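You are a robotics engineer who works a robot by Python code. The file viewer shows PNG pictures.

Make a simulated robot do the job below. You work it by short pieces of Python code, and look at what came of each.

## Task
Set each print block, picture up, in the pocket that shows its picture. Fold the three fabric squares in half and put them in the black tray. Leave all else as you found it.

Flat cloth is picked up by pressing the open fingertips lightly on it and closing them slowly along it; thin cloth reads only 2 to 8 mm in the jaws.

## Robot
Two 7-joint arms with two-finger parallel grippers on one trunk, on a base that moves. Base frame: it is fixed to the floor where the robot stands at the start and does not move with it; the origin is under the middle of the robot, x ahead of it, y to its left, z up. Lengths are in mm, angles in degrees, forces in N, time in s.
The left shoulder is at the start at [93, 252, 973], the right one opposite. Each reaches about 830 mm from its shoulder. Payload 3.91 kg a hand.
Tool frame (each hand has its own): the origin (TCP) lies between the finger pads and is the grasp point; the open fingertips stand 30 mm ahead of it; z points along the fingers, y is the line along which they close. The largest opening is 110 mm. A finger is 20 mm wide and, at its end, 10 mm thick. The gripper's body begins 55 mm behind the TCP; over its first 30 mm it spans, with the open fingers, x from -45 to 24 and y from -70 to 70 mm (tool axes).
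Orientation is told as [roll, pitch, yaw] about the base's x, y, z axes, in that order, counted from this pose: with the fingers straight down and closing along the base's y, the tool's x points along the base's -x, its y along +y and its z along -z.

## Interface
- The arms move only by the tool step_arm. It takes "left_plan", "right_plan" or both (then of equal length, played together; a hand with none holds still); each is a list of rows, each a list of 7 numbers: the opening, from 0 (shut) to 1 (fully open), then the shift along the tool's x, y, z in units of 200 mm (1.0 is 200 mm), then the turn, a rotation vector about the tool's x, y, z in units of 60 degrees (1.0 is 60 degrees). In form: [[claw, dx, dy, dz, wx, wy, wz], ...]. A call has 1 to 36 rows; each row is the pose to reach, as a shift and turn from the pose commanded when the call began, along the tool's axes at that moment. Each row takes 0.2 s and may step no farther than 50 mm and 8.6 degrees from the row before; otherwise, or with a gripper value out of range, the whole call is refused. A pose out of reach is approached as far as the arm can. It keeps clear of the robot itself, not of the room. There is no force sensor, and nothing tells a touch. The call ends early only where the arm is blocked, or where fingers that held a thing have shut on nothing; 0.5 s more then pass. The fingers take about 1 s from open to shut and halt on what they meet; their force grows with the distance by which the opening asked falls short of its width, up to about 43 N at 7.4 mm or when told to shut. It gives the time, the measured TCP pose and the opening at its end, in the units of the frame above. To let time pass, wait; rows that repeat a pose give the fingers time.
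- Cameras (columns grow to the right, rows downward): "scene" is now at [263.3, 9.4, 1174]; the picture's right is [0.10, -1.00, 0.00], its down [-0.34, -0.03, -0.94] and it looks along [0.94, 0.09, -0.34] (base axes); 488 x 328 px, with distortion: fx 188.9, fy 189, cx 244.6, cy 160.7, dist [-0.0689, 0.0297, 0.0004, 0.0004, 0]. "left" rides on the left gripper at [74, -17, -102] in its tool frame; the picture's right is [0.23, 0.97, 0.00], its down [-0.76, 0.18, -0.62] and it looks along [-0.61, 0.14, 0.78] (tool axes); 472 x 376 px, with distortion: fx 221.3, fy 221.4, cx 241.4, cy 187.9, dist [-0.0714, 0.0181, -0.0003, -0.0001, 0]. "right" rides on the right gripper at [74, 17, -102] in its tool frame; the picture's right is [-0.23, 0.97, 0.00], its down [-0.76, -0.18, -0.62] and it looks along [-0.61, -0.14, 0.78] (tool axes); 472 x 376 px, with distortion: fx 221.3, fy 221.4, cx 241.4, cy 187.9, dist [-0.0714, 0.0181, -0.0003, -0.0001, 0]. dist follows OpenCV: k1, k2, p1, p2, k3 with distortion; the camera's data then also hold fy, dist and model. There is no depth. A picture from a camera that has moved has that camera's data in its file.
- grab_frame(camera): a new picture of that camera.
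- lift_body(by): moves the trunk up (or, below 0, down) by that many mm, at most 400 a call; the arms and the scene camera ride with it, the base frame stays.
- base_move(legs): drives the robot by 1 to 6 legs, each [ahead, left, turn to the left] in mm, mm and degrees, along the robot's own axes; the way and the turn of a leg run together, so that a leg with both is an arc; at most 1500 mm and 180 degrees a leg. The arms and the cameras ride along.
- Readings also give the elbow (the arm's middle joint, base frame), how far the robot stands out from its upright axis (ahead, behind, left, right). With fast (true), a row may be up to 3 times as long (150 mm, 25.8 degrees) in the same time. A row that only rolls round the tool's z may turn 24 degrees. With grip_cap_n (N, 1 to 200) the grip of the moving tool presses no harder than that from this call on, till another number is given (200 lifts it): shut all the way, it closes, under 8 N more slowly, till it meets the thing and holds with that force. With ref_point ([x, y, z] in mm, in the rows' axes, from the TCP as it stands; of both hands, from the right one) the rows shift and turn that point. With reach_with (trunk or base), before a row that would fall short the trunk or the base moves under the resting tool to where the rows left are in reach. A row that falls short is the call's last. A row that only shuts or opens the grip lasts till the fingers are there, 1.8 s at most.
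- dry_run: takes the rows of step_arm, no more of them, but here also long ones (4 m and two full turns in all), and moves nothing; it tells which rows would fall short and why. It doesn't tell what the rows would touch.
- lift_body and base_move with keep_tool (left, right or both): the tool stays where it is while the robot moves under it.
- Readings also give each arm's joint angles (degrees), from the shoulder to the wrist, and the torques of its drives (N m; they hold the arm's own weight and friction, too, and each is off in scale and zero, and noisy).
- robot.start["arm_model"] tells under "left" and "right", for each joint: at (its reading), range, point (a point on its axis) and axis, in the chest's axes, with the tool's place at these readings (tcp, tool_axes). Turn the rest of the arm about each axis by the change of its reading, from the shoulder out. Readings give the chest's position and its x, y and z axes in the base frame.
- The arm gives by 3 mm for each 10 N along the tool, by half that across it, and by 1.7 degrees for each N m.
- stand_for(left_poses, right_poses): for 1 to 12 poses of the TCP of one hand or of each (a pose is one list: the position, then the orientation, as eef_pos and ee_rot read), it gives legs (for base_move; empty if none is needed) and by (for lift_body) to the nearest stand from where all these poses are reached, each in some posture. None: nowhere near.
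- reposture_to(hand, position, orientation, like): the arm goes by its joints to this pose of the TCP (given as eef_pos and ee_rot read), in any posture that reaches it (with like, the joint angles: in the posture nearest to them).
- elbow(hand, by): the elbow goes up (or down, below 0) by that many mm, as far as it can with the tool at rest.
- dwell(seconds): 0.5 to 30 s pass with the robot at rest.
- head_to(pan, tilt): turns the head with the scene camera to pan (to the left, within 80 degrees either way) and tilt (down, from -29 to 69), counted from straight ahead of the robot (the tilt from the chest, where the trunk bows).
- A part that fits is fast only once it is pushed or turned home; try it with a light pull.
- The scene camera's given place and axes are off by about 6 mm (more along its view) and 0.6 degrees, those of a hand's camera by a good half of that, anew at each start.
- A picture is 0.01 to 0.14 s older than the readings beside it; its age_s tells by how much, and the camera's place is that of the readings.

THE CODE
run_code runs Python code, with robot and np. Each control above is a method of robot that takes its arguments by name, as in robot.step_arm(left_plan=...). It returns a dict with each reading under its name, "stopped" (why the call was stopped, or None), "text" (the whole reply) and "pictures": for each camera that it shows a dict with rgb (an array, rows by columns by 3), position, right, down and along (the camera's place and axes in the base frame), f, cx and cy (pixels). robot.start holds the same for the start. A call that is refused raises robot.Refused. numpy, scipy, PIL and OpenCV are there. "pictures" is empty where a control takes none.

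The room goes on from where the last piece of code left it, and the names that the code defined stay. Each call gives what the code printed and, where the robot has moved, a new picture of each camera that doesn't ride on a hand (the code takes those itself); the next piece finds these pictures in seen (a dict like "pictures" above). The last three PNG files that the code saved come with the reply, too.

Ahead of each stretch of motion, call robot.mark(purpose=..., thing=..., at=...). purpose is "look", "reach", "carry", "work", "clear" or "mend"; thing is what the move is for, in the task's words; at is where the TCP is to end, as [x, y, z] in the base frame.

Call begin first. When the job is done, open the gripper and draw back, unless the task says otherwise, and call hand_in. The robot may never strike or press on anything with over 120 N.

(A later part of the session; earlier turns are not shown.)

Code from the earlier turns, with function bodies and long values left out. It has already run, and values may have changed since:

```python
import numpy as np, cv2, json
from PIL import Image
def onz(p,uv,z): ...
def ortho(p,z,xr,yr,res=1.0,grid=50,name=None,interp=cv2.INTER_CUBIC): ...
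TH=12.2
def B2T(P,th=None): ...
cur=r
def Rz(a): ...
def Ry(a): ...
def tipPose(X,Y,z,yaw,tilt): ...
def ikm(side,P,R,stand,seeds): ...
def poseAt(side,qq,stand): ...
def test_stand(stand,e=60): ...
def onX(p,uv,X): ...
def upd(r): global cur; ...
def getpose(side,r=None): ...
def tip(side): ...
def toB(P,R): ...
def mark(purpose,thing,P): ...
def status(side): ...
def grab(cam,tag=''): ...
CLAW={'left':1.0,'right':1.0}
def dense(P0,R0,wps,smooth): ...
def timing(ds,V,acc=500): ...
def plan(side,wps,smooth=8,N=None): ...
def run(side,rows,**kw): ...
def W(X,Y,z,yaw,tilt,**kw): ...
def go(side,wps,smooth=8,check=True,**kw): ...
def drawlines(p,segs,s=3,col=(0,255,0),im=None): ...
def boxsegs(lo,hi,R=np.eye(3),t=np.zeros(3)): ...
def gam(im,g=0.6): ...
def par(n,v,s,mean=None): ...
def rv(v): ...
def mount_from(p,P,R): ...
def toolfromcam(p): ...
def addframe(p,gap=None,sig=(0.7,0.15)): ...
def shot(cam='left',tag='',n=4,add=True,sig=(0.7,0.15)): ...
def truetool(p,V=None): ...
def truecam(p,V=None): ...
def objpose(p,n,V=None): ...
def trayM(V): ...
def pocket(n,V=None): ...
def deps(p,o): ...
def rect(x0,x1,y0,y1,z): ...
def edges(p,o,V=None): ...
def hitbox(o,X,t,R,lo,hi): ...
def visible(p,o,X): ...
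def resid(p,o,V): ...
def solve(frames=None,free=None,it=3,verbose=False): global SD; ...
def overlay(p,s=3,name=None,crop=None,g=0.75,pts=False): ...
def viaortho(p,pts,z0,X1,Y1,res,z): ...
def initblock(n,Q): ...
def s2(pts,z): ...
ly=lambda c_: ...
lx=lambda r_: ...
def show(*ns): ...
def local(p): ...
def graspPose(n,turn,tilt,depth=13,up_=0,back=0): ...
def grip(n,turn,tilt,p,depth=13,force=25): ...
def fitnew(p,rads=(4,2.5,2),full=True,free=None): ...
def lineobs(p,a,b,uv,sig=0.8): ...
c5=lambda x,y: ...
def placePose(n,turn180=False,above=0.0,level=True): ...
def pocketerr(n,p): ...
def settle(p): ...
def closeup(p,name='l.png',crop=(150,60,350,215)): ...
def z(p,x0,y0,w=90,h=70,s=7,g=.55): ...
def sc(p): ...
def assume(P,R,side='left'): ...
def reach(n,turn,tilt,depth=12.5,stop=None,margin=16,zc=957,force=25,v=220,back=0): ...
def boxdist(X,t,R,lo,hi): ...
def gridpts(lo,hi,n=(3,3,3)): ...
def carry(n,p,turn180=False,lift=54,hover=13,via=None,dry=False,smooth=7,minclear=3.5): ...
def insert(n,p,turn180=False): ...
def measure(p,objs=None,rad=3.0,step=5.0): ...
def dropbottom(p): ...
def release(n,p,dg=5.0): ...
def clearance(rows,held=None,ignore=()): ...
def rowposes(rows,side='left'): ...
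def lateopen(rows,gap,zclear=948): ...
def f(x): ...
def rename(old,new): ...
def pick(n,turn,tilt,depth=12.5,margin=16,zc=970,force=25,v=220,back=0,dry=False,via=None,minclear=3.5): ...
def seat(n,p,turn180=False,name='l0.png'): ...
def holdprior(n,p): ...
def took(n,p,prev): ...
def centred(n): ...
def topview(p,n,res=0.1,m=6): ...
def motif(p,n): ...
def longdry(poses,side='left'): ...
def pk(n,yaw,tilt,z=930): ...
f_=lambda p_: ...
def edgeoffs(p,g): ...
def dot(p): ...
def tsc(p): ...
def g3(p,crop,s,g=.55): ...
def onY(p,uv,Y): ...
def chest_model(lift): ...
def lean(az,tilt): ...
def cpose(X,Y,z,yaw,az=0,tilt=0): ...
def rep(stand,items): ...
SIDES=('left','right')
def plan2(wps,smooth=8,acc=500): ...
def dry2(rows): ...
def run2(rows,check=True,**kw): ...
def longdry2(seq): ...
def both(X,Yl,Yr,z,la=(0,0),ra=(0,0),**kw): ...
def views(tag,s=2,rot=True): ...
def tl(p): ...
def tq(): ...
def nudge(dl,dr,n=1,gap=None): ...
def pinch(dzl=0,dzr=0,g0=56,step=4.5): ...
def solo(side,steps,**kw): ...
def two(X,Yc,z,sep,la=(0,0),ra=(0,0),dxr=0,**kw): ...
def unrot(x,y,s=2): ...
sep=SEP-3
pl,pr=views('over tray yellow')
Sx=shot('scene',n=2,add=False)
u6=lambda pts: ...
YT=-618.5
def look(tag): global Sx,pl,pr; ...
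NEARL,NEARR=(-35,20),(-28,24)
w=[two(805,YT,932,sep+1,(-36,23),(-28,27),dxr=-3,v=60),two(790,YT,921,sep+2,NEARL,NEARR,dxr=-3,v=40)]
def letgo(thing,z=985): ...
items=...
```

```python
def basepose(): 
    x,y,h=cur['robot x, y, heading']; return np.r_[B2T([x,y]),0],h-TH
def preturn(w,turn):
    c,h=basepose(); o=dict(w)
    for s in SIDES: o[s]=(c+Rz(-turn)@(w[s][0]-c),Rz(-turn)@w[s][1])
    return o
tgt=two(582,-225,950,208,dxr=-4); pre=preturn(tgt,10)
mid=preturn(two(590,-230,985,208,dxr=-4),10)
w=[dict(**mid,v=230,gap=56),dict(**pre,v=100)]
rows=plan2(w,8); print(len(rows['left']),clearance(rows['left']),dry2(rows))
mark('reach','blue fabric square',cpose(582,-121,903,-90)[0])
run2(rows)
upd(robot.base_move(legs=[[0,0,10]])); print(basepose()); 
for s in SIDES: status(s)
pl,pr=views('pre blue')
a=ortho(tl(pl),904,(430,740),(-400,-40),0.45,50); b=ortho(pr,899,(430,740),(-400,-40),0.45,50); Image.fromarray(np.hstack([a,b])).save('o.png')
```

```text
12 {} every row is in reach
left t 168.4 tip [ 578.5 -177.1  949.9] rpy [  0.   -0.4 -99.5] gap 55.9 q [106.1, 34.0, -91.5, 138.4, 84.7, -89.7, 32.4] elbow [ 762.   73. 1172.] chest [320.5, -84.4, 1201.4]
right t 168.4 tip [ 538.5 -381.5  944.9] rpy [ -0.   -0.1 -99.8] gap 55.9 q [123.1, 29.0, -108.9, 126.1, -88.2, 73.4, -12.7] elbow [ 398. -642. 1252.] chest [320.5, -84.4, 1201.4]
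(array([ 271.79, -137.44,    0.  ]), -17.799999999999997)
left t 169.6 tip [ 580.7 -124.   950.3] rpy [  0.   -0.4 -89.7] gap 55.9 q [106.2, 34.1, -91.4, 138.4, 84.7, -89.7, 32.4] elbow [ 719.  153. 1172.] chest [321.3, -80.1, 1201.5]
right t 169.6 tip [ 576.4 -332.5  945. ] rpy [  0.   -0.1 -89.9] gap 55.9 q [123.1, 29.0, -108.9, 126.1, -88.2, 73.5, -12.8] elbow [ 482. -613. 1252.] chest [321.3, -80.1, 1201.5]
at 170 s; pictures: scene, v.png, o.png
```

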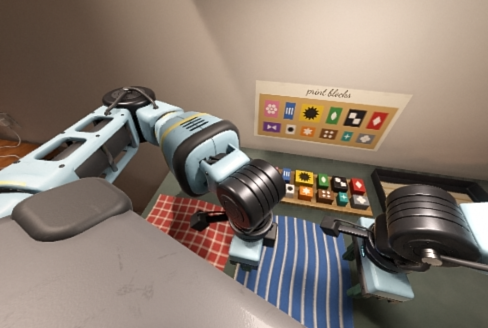

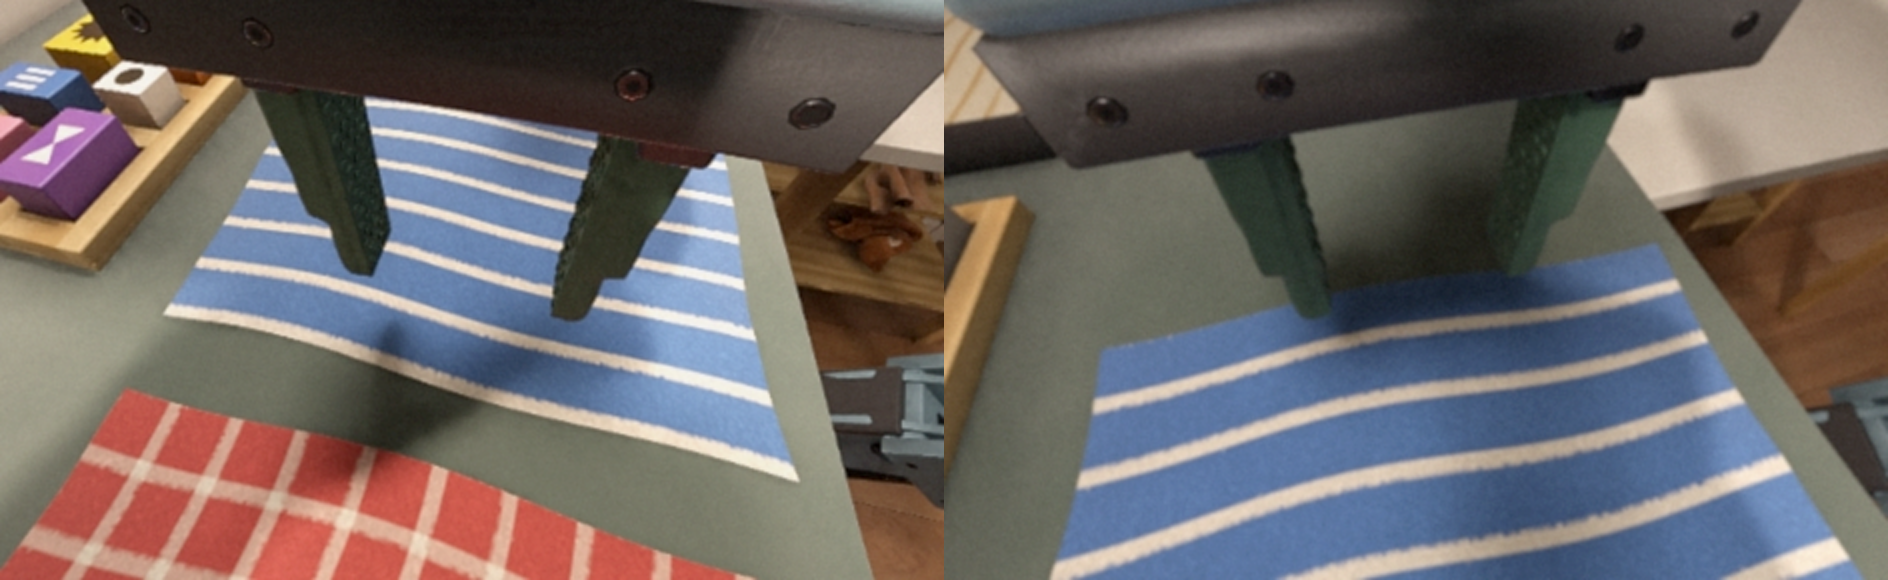

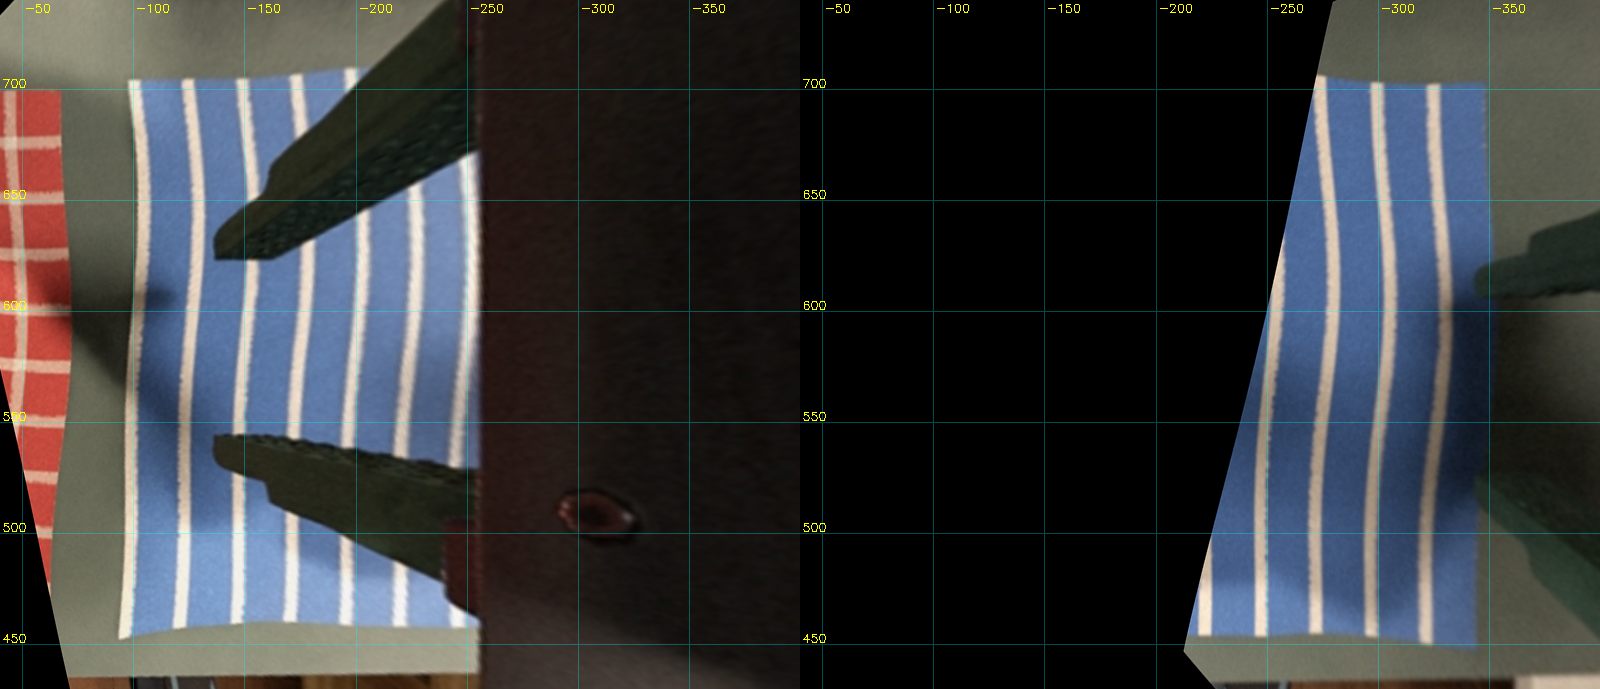

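```python
def press(l,r,zl=901.2,zr=896.0):
    tgt=dict(left=cpose(*l,zl,-90),right=cpose(*r,zr,-90))
    w=[dict(left=cpose(*l,zl+16,-90),right=cpose(*r,zr+16,-90),v=70),dict(**tgt,v=25)]
    tq(); run2(plan2(w,2)); tq()
    for s in SIDES: print(s,'off aim',getpose(s)[0]-tgt[s][0])
press((580.7,-120),(579,-331))
pl,pr=views('touch blue')
```

```text
left [14.44, 0.31, 7.88, -0.06, 0.12, -0.15, -0.07]
right [15.45, -0.12, 6.34, -0.03, -0.03, -0.12, -0.12]
left t 171.0 tip [ 581.1 -119.6  903.5] rpy [  0.2  -0.2 -90.1] gap 56.0 q [100.7, 34.7, -96.6, 137.2, 75.6, -87.6, 30.9] elbow [ 714.  159. 1143.] chest [320.3, -79.7, 1201.8]
right t 171.0 tip [ 579.2 -330.3  899.1] rpy [  0.3  -0.2 -89.8] gap 55.9 q [117.7, 27.4, -112.3, 124.0, -95.5, 70.8, -11.5] elbow [ 492. -607. 1223.] chest [320.3, -79.7, 1201.8]
left [12.16, 0.03, 5.78, 1.02, 0.24, 0.21, 0.0]
right [13.34, -1.08, 5.32, 0.38, 0.02, -0.31, -0.08]
left off aim [0.27 0.53 2.3 ]
right off aim [0.09 0.77 3.1 ]
at 171 s; pictures: scene, v.png
```

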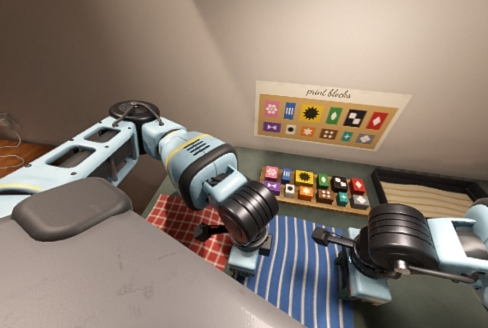

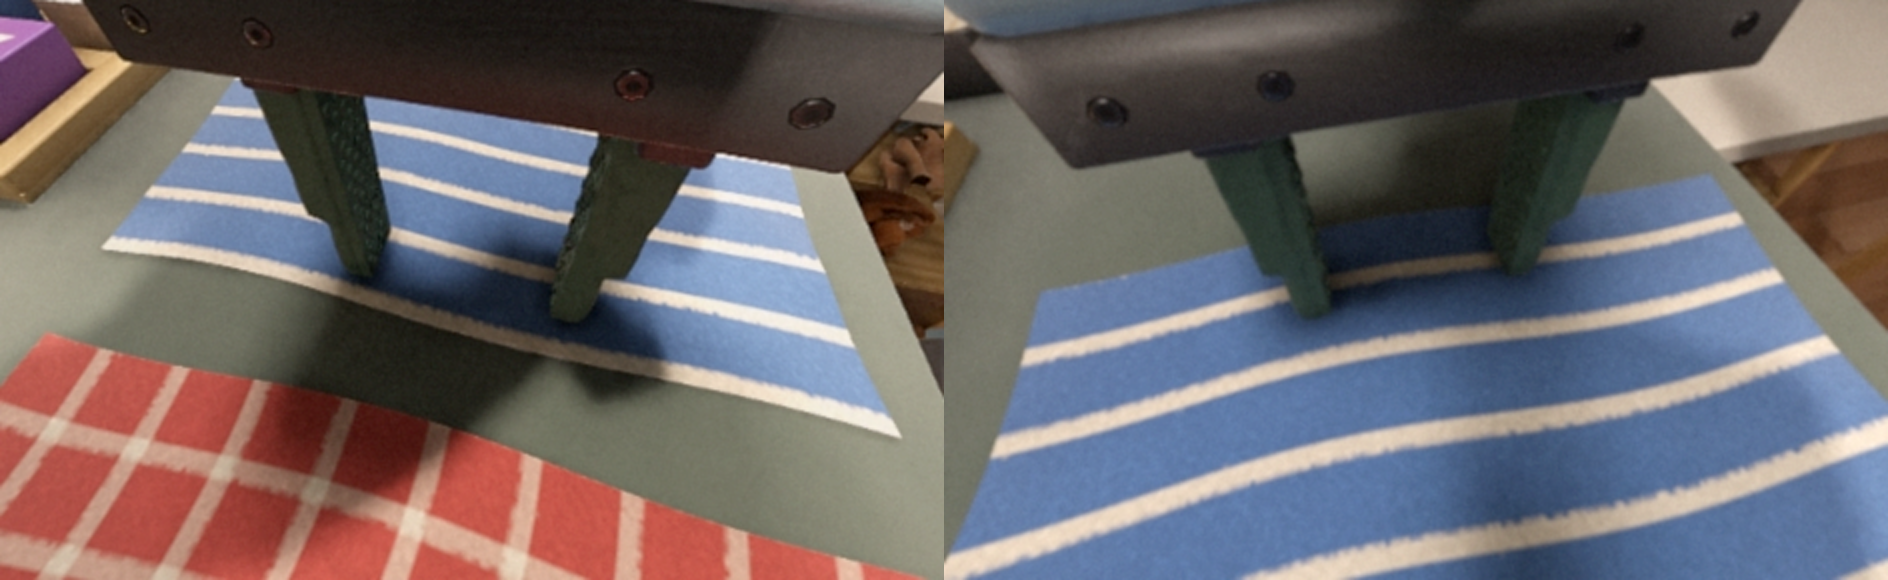

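```python
def pinch(g0=56,step=4.5):
    gs=list(np.arange(g0-step,9,-step))+[0,0]; rows={}
    for s in SIDES:
        R0=getpose(s)[1]; rows[s]=[[float(x) for x in [g/110]+list(R0.T@np.array([0,0,-0.2*min(i+1,10)/10])/200)+[0,0,0]] for i,g in enumerate(gs)]
    run2(rows,check=False,grip_cap_n=200)
mark('work','blue fabric square',getpose('left')[0])
pinch(); pl,pr=views('pinched blue')
```

```text
left t 179.4 tip [ 581.3 -120.   903.4] rpy [  0.4  -0.1 -89.9] gap 2.2 q [100.7, 34.5, -96.6, 137.3, 75.4, -87.8, 31.3] elbow [ 714.  158. 1142.] chest [321.1, -79.6, 1201.4]
right t 179.4 tip [ 580.1 -330.   899.1] rpy [  0.2  -0.2 -90. ] gap 2.0 q [117.6, 27.3, -112.1, 123.9, -95.3, 71.0, -11.4] elbow [ 493. -607. 1222.] chest [321.1, -79.6, 1201.4]
at 179 s; pictures: scene, v.png
```

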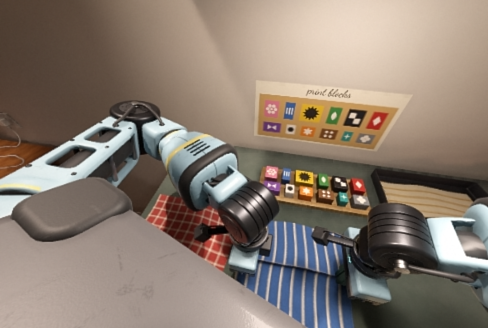

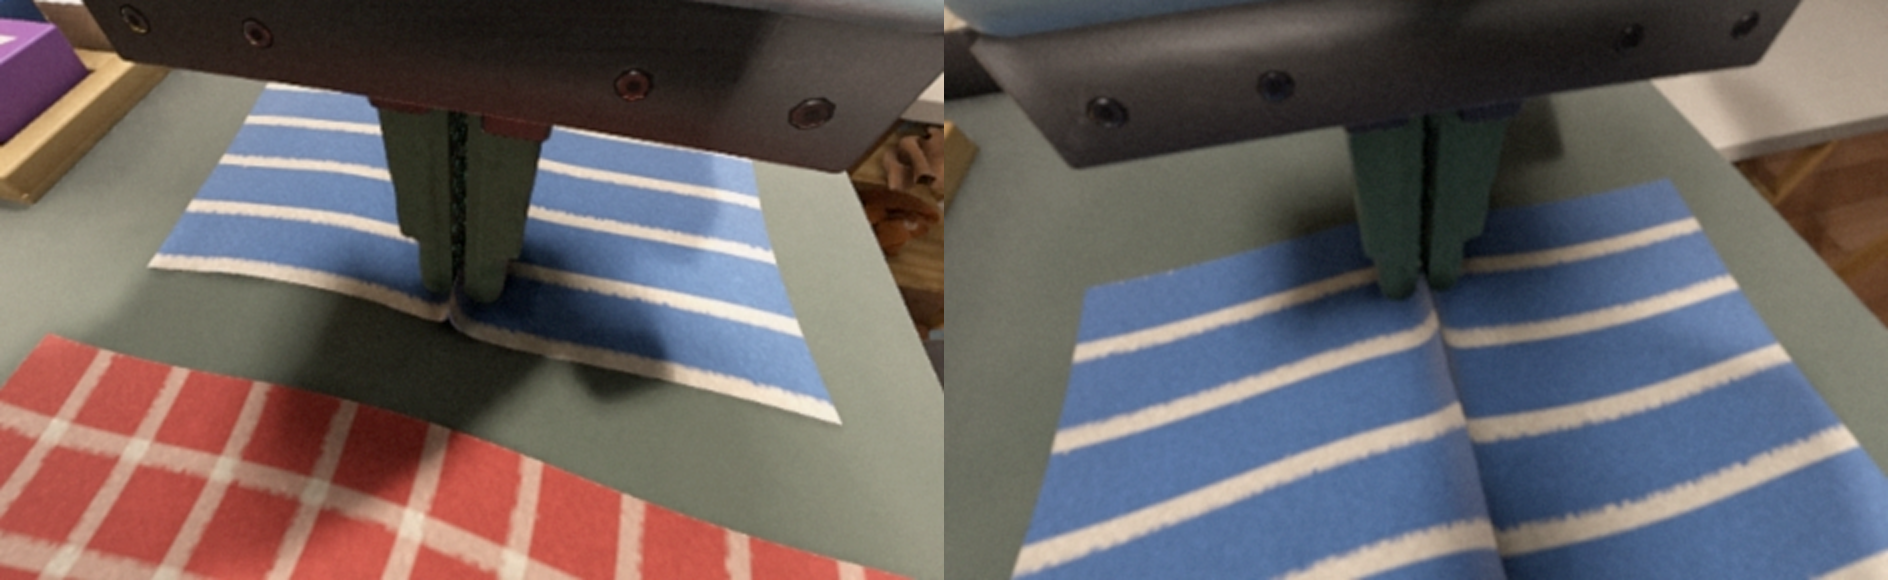

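```python
def liftcloth(thing,z=1080):
    a,b=tip('left'),tip('right'); sep=float(a[1]-b[1]); yc=float(a[1]+b[1])/2; dx=float(b[0]-a[0])
    w=[two(a[0],yc,930,sep,dxr=dx,v=60),two(a[0]+10,yc,z,sep,dxr=dx,v=130)]
    mark('work',thing,w[-1]['left'][0]); run2(plan2(w,5)); return sep
SEP=liftcloth('blue fabric square'); print(SEP)
assert min(cur[s+'_finger_gap'] for s in SIDES)>1
mark('carry','blue fabric square',two(790,YT,925,SEP,NEARL,NEARR)['left'][0])
upd(robot.base_move(legs=[[0,0,-10]])); print(basepose())
for s in SIDES: status(s)
look('lifted blue'); Image.fromarray(g3(Sx,(244,120,488,328),4,.8)).save('s.png')
```

```text
left t 181.9 tip [ 592.  -120.3 1077.3] rpy [ -0.5   0.1 -90.1] gap 2.2 q [119.3, 34.7, -77.6, 133.4, 108.3, -97.2, 28.3] elbow [ 713.  160. 1249.] chest [320.7, -79.6, 1203.2]
right t 181.9 tip [ 589.6 -331.2 1071.8] rpy [ -0.1   0.3 -90.3] gap 2.0 q [133.8, 30.3, -97.5, 120.7, -69.7, 83.6, -19.5] elbow [ 460. -612. 1314.] chest [320.7, -79.6, 1203.2]
210.0620559092717
(array([ 272.86, -135.83,    0.  ]), -27.7)
left t 183.1 tip [ 590.4 -175.8 1077.3] rpy [  -0.5    0.1 -100.1] gap 2.2 q [119.3, 34.7, -77.7, 133.4, 108.3, -97.2, 28.3] elbow [ 758.   79. 1249.] chest [320.0, -83.8, 1203.3]
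right t 183.1 tip [ 551.1 -382.9 1071.5] rpy [  -0.1    0.3 -100.2] gap 2.0 q [133.8, 30.3, -97.5, 120.7, -69.8, 83.6, -19.5] elbow [ 375. -637. 1314.] chest [320.0, -83.8, 1203.3]
at 184 s; pictures: scene, v.png, s.png
```

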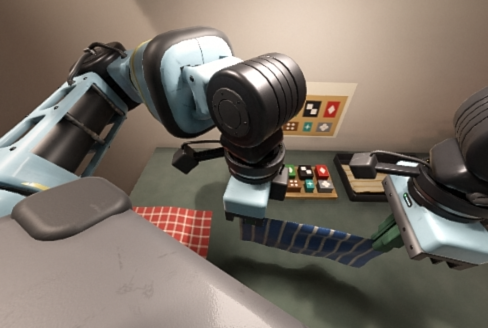

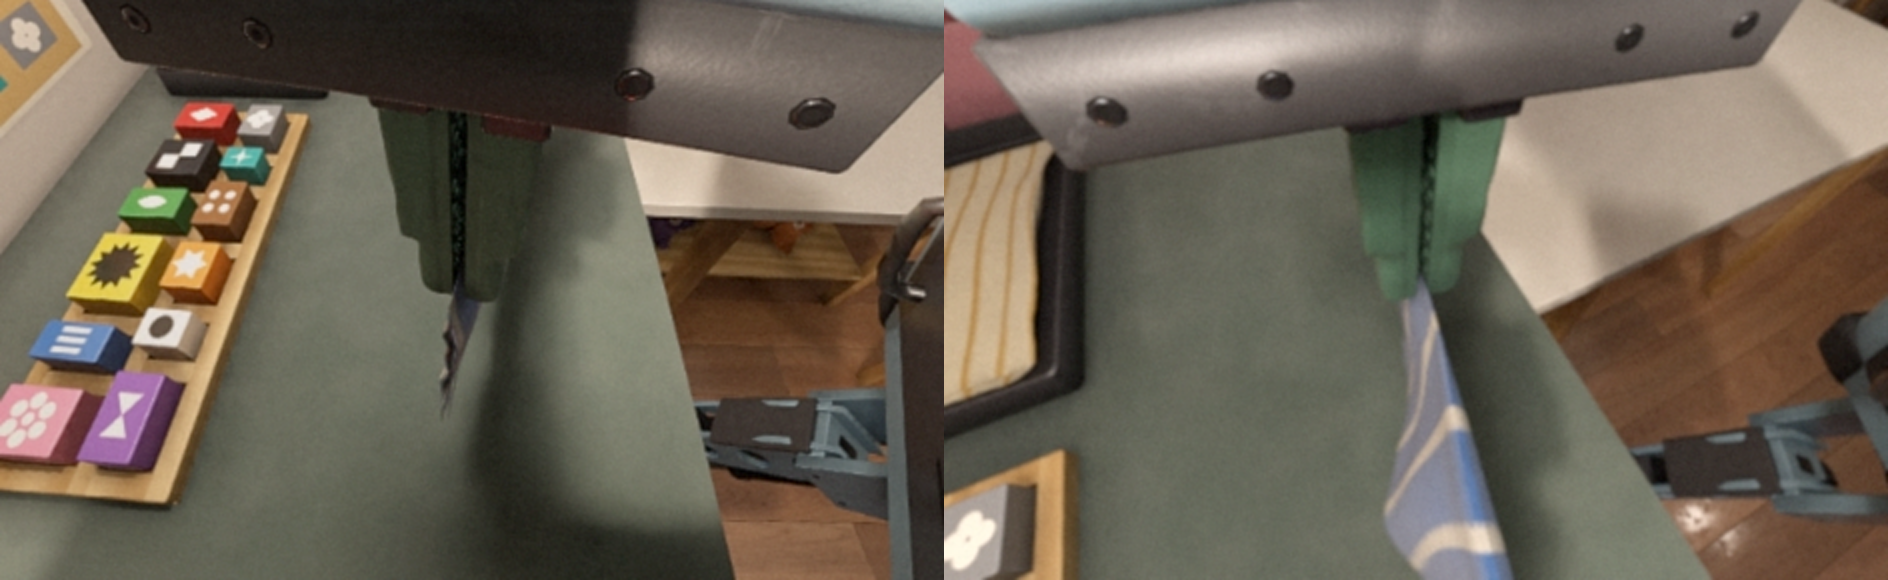

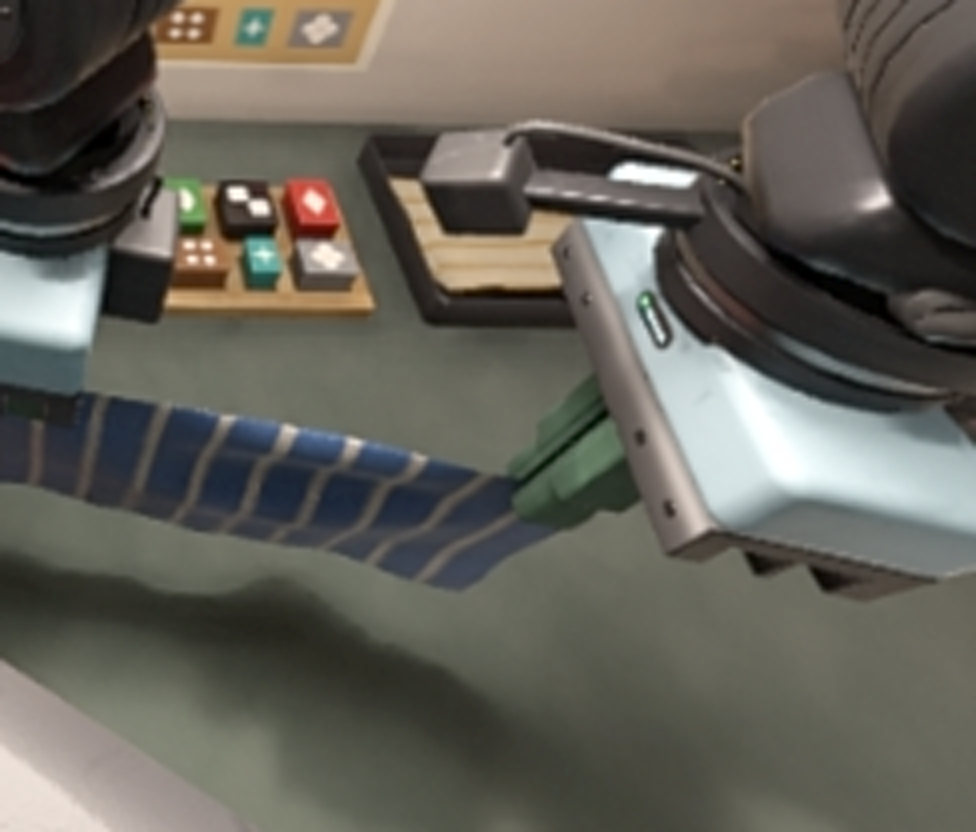

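```python
FARL,FARR=(-37,41),(-22,46)
def totray(sep,dz):
    w=[two(670,-490,1082,sep-1,(-37,12),(-22,14),dxr=-3,v=190),two(800,-605,1082,sep-2,(-37,28),(-22,32),dxr=-3,v=170),two(905,YT,1075,sep-3,FARL,FARR,dxr=-3,v=130),two(905,YT,1040+dz,sep-3,FARL,FARR,dxr=-3,v=60)]
    print(longdry2(w+laypath(sep,dz))); rows=plan2(w,12,acc=250); print(len(rows['left'])); run2(rows)
def laypath(sep,dz,x0=904):
    return [two(x0,YT,1017+dz,sep-3,(-37,40),(-23,45),dxr=-3,v=50),two(x0-14,YT,1003+dz,sep-3,(-37,37),(-24,42),dxr=-3,v=50),two(x0-59,YT,965+dz,sep-3,(-37,29),(-27,33),dxr=-3,v=60),two(x0-99,YT,933+dz,sep-2,(-36,23),(-28,26),dxr=-3,v=60),two(x0-114,YT,922+dz,sep-1,NEARL,NEARR,dxr=-3,v=40)]
totray(SEP,5); look('over tray blue')
cs=tsc(Sx)
```

```text
every row is in reach
20
left t 188.8 tip [ 905.1 -515.9 1044.7] rpy [ 34.5 -23.1 -97.4] gap 2.2 q [112.1, -4.0, -91.6, 45.9, 63.6, -60.4, -4.7] elbow [ 695. -136. 1209.] chest [319.5, -84.1, 1203.9]
right t 188.8 tip [ 902.3 -722.6 1039.9] rpy [ 43.9 -15.6 -96.5] gap 2.0 q [111.4, 15.8, -96.3, 35.4, -98.9, 43.5, -91.6] elbow [ 456. -589. 1202.] chest [319.5, -84.1, 1203.9]
at 190 s; pictures: scene, v.png, s.png
```

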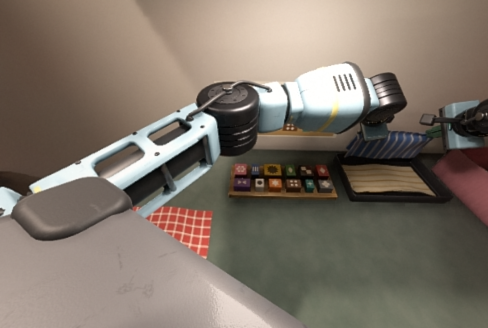

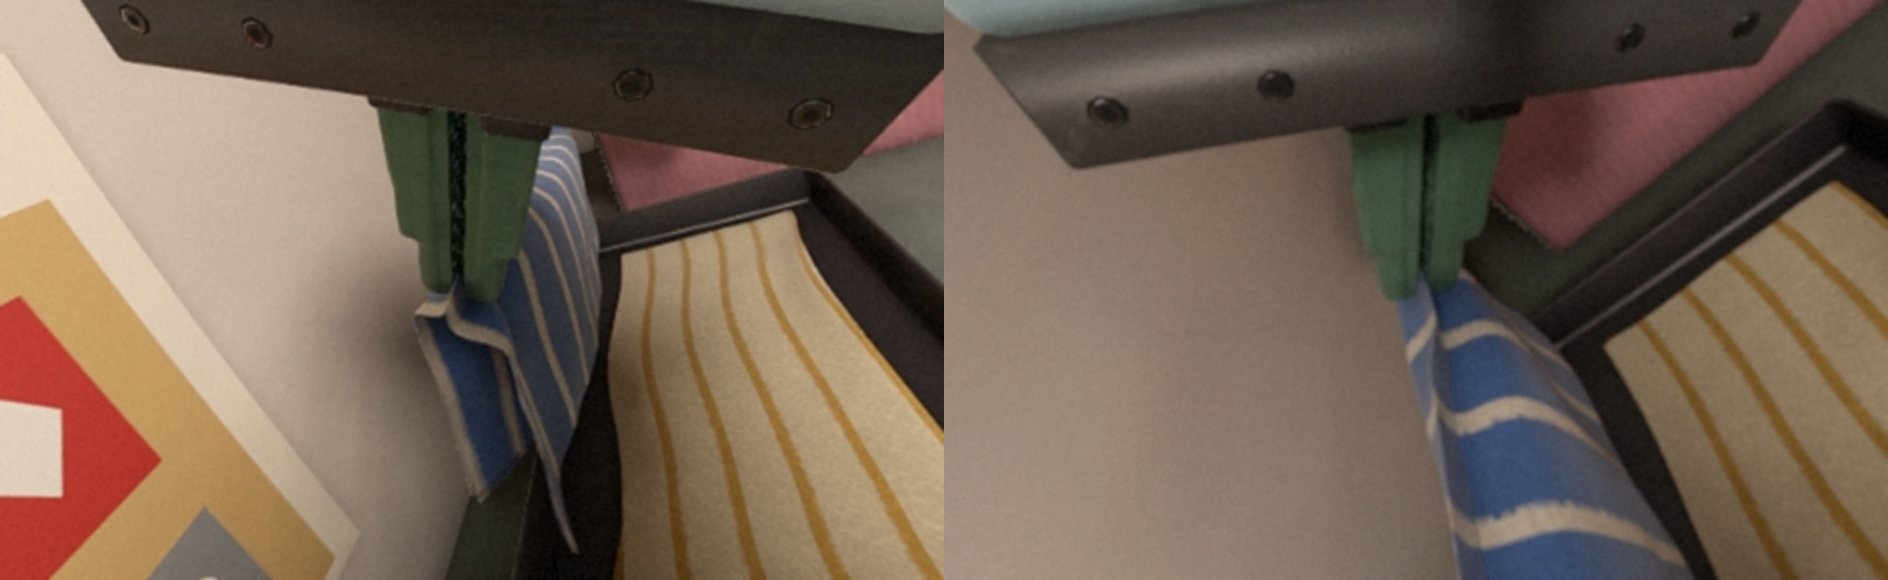

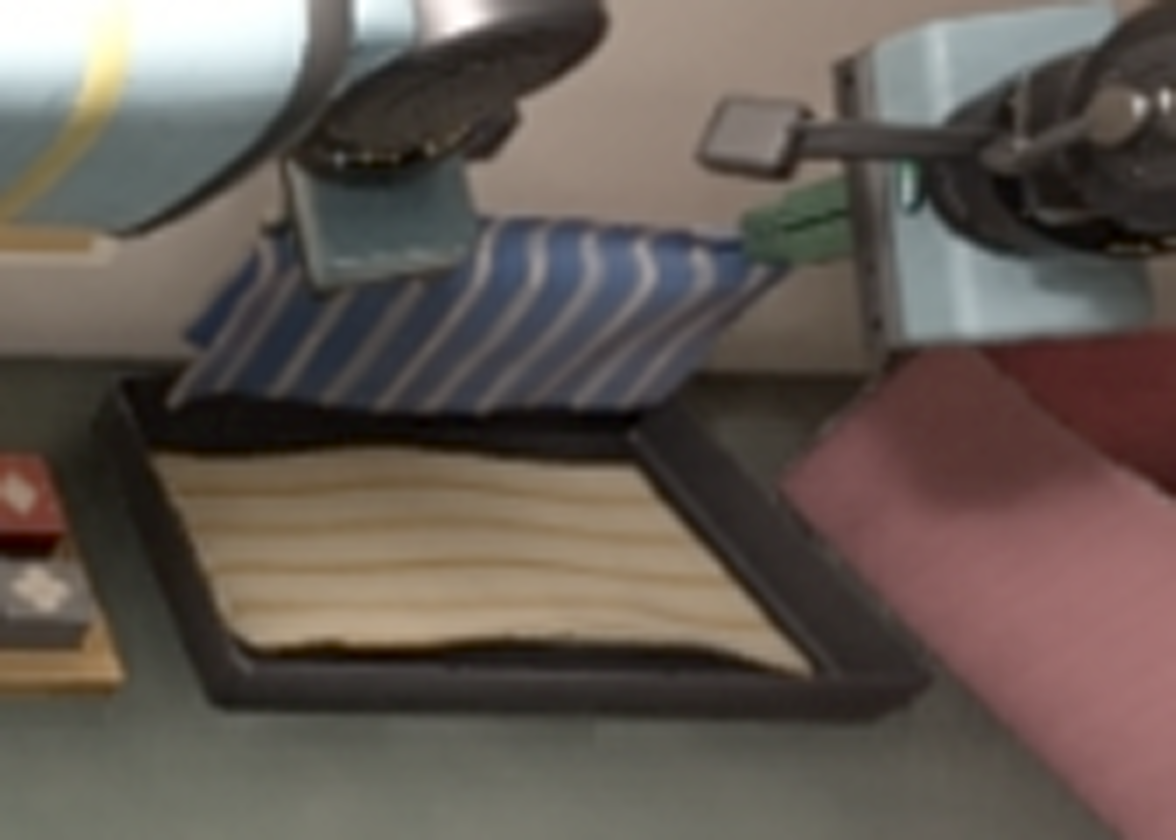

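```python
run2(plan2(laypath(SEP,5,903),4,acc=250)); look('laid blue')
```

```text
left t 194.1 tip [ 789.1 -514.2  926.8] rpy [ 16.6 -11.5 -91.7] gap 2.2 q [104.9, -11.9, -94.4, 44.0, 73.1, -71.1, -2.8] elbow [ 664. -169. 1166.] chest [319.6, -84.3, 1203.5]
right t 194.1 tip [ 785.3 -723.6  922. ] rpy [ 21.6 -11.1 -91.9] gap 2.0 q [108.5, 28.0, -102.8, 54.0, -95.3, 56.9, -87.7] elbow [ 406. -640. 1182.] chest [319.6, -84.3, 1203.5]
at 194 s; pictures: scene, v.png, s.png
```

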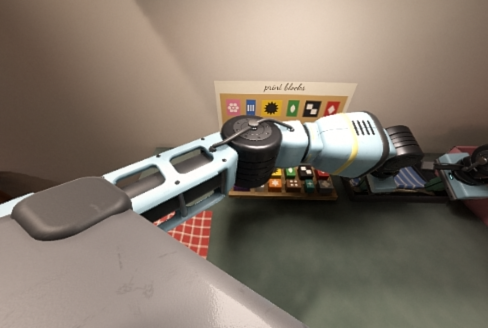

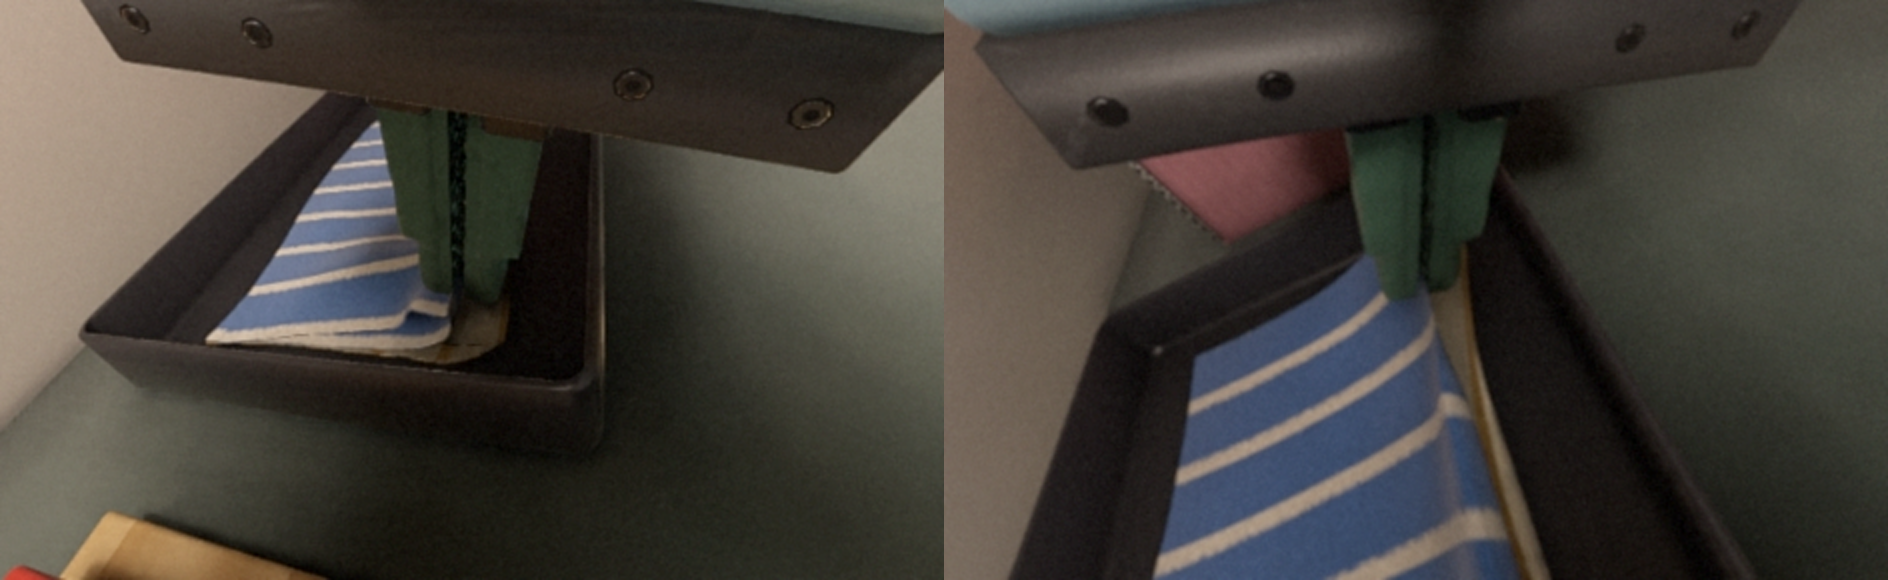

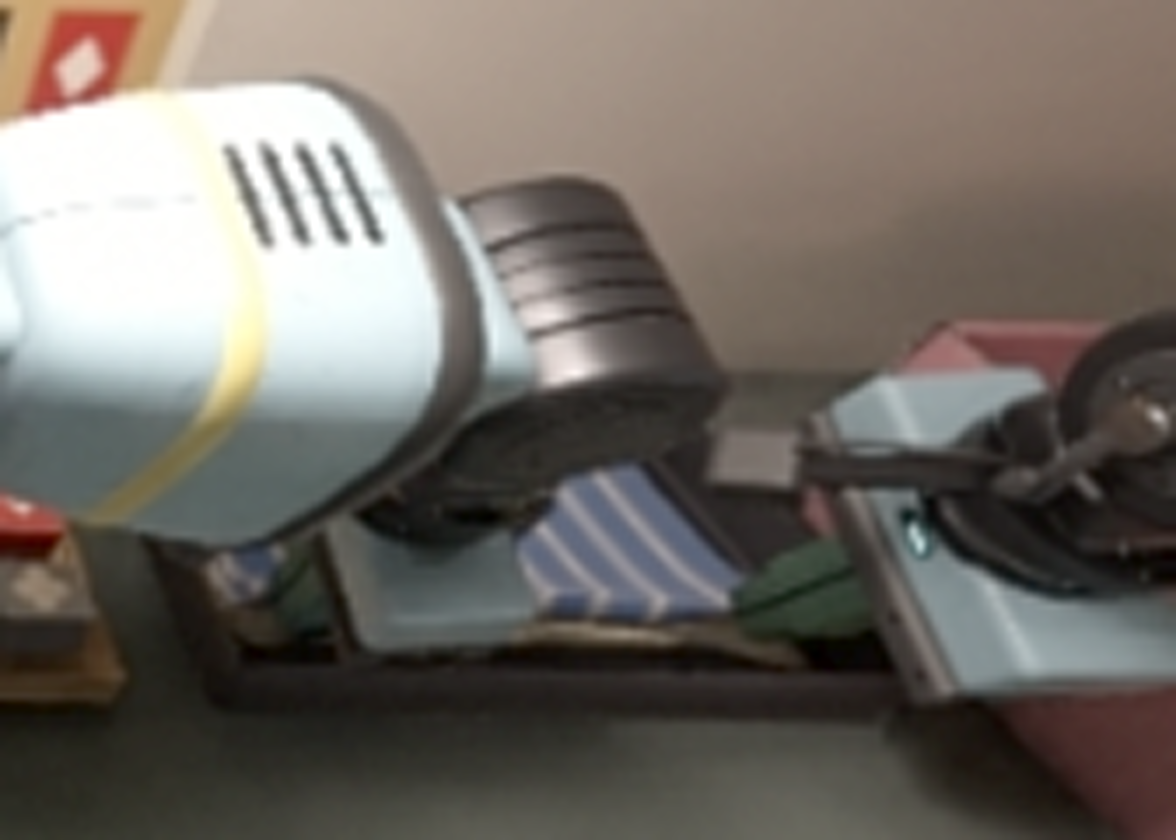

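```python
letgo('blue fabric square'); look('released blue')
TURN=34
pre=preturn(two(580,55,955,206,dxr=-3),TURN); mid=preturn(two(580,50,990,206,dxr=-3),TURN)
w=[dict(**mid,v=230,gap=56),dict(**pre,v=100)]
rows=plan2(w,8); print(len(rows['left']),clearance(rows['left']),dry2(rows))
print([np.round(np.linalg.norm(a[0]-b[0])) for a,b in zip(rowposes(rows['left']),rowposes(rows['right'],'right'))])
print(longdry2([pre,preturn(two(580,55,902,206,dxr=-3),TURN),preturn(two(590,55,1080,206,dxr=-3),TURN)]))
```

```text
left t 196.2 tip [ 763.7 -506.4  984.4] rpy [ 16.7 -11.5 -91.7] gap 18.2 q [110.0, -8.1, -91.2, 55.9, 73.6, -78.0, 3.6] elbow [ 681. -154. 1196.] chest [319.7, -84.3, 1203.4]
right t 196.2 tip [ 760.4 -715.5  980.5] rpy [ 21.7 -11.1 -92. ] gap 17.9 q [115.1, 34.7, -102.5, 67.0, -96.4, 62.6, -82.2] elbow [ 375. -663. 1216.] chest [319.7, -84.3, 1203.4]
15 {} every row is in reach
[np.float64(208.0), np.float64(206.0), np.float64(204.0), np.float64(202.0), np.float64(200.0), np.float64(199.0), np.float64(199.0), np.float64(199.0), np.float64(200.0), np.float64(201.0), np.float64(203.0), np.float64(205.0), np.float64(206.0), np.float64(206.0), np.float64(206.0)]
every row is in reach
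at 196 s; pictures: scene, v.png, s.png
```

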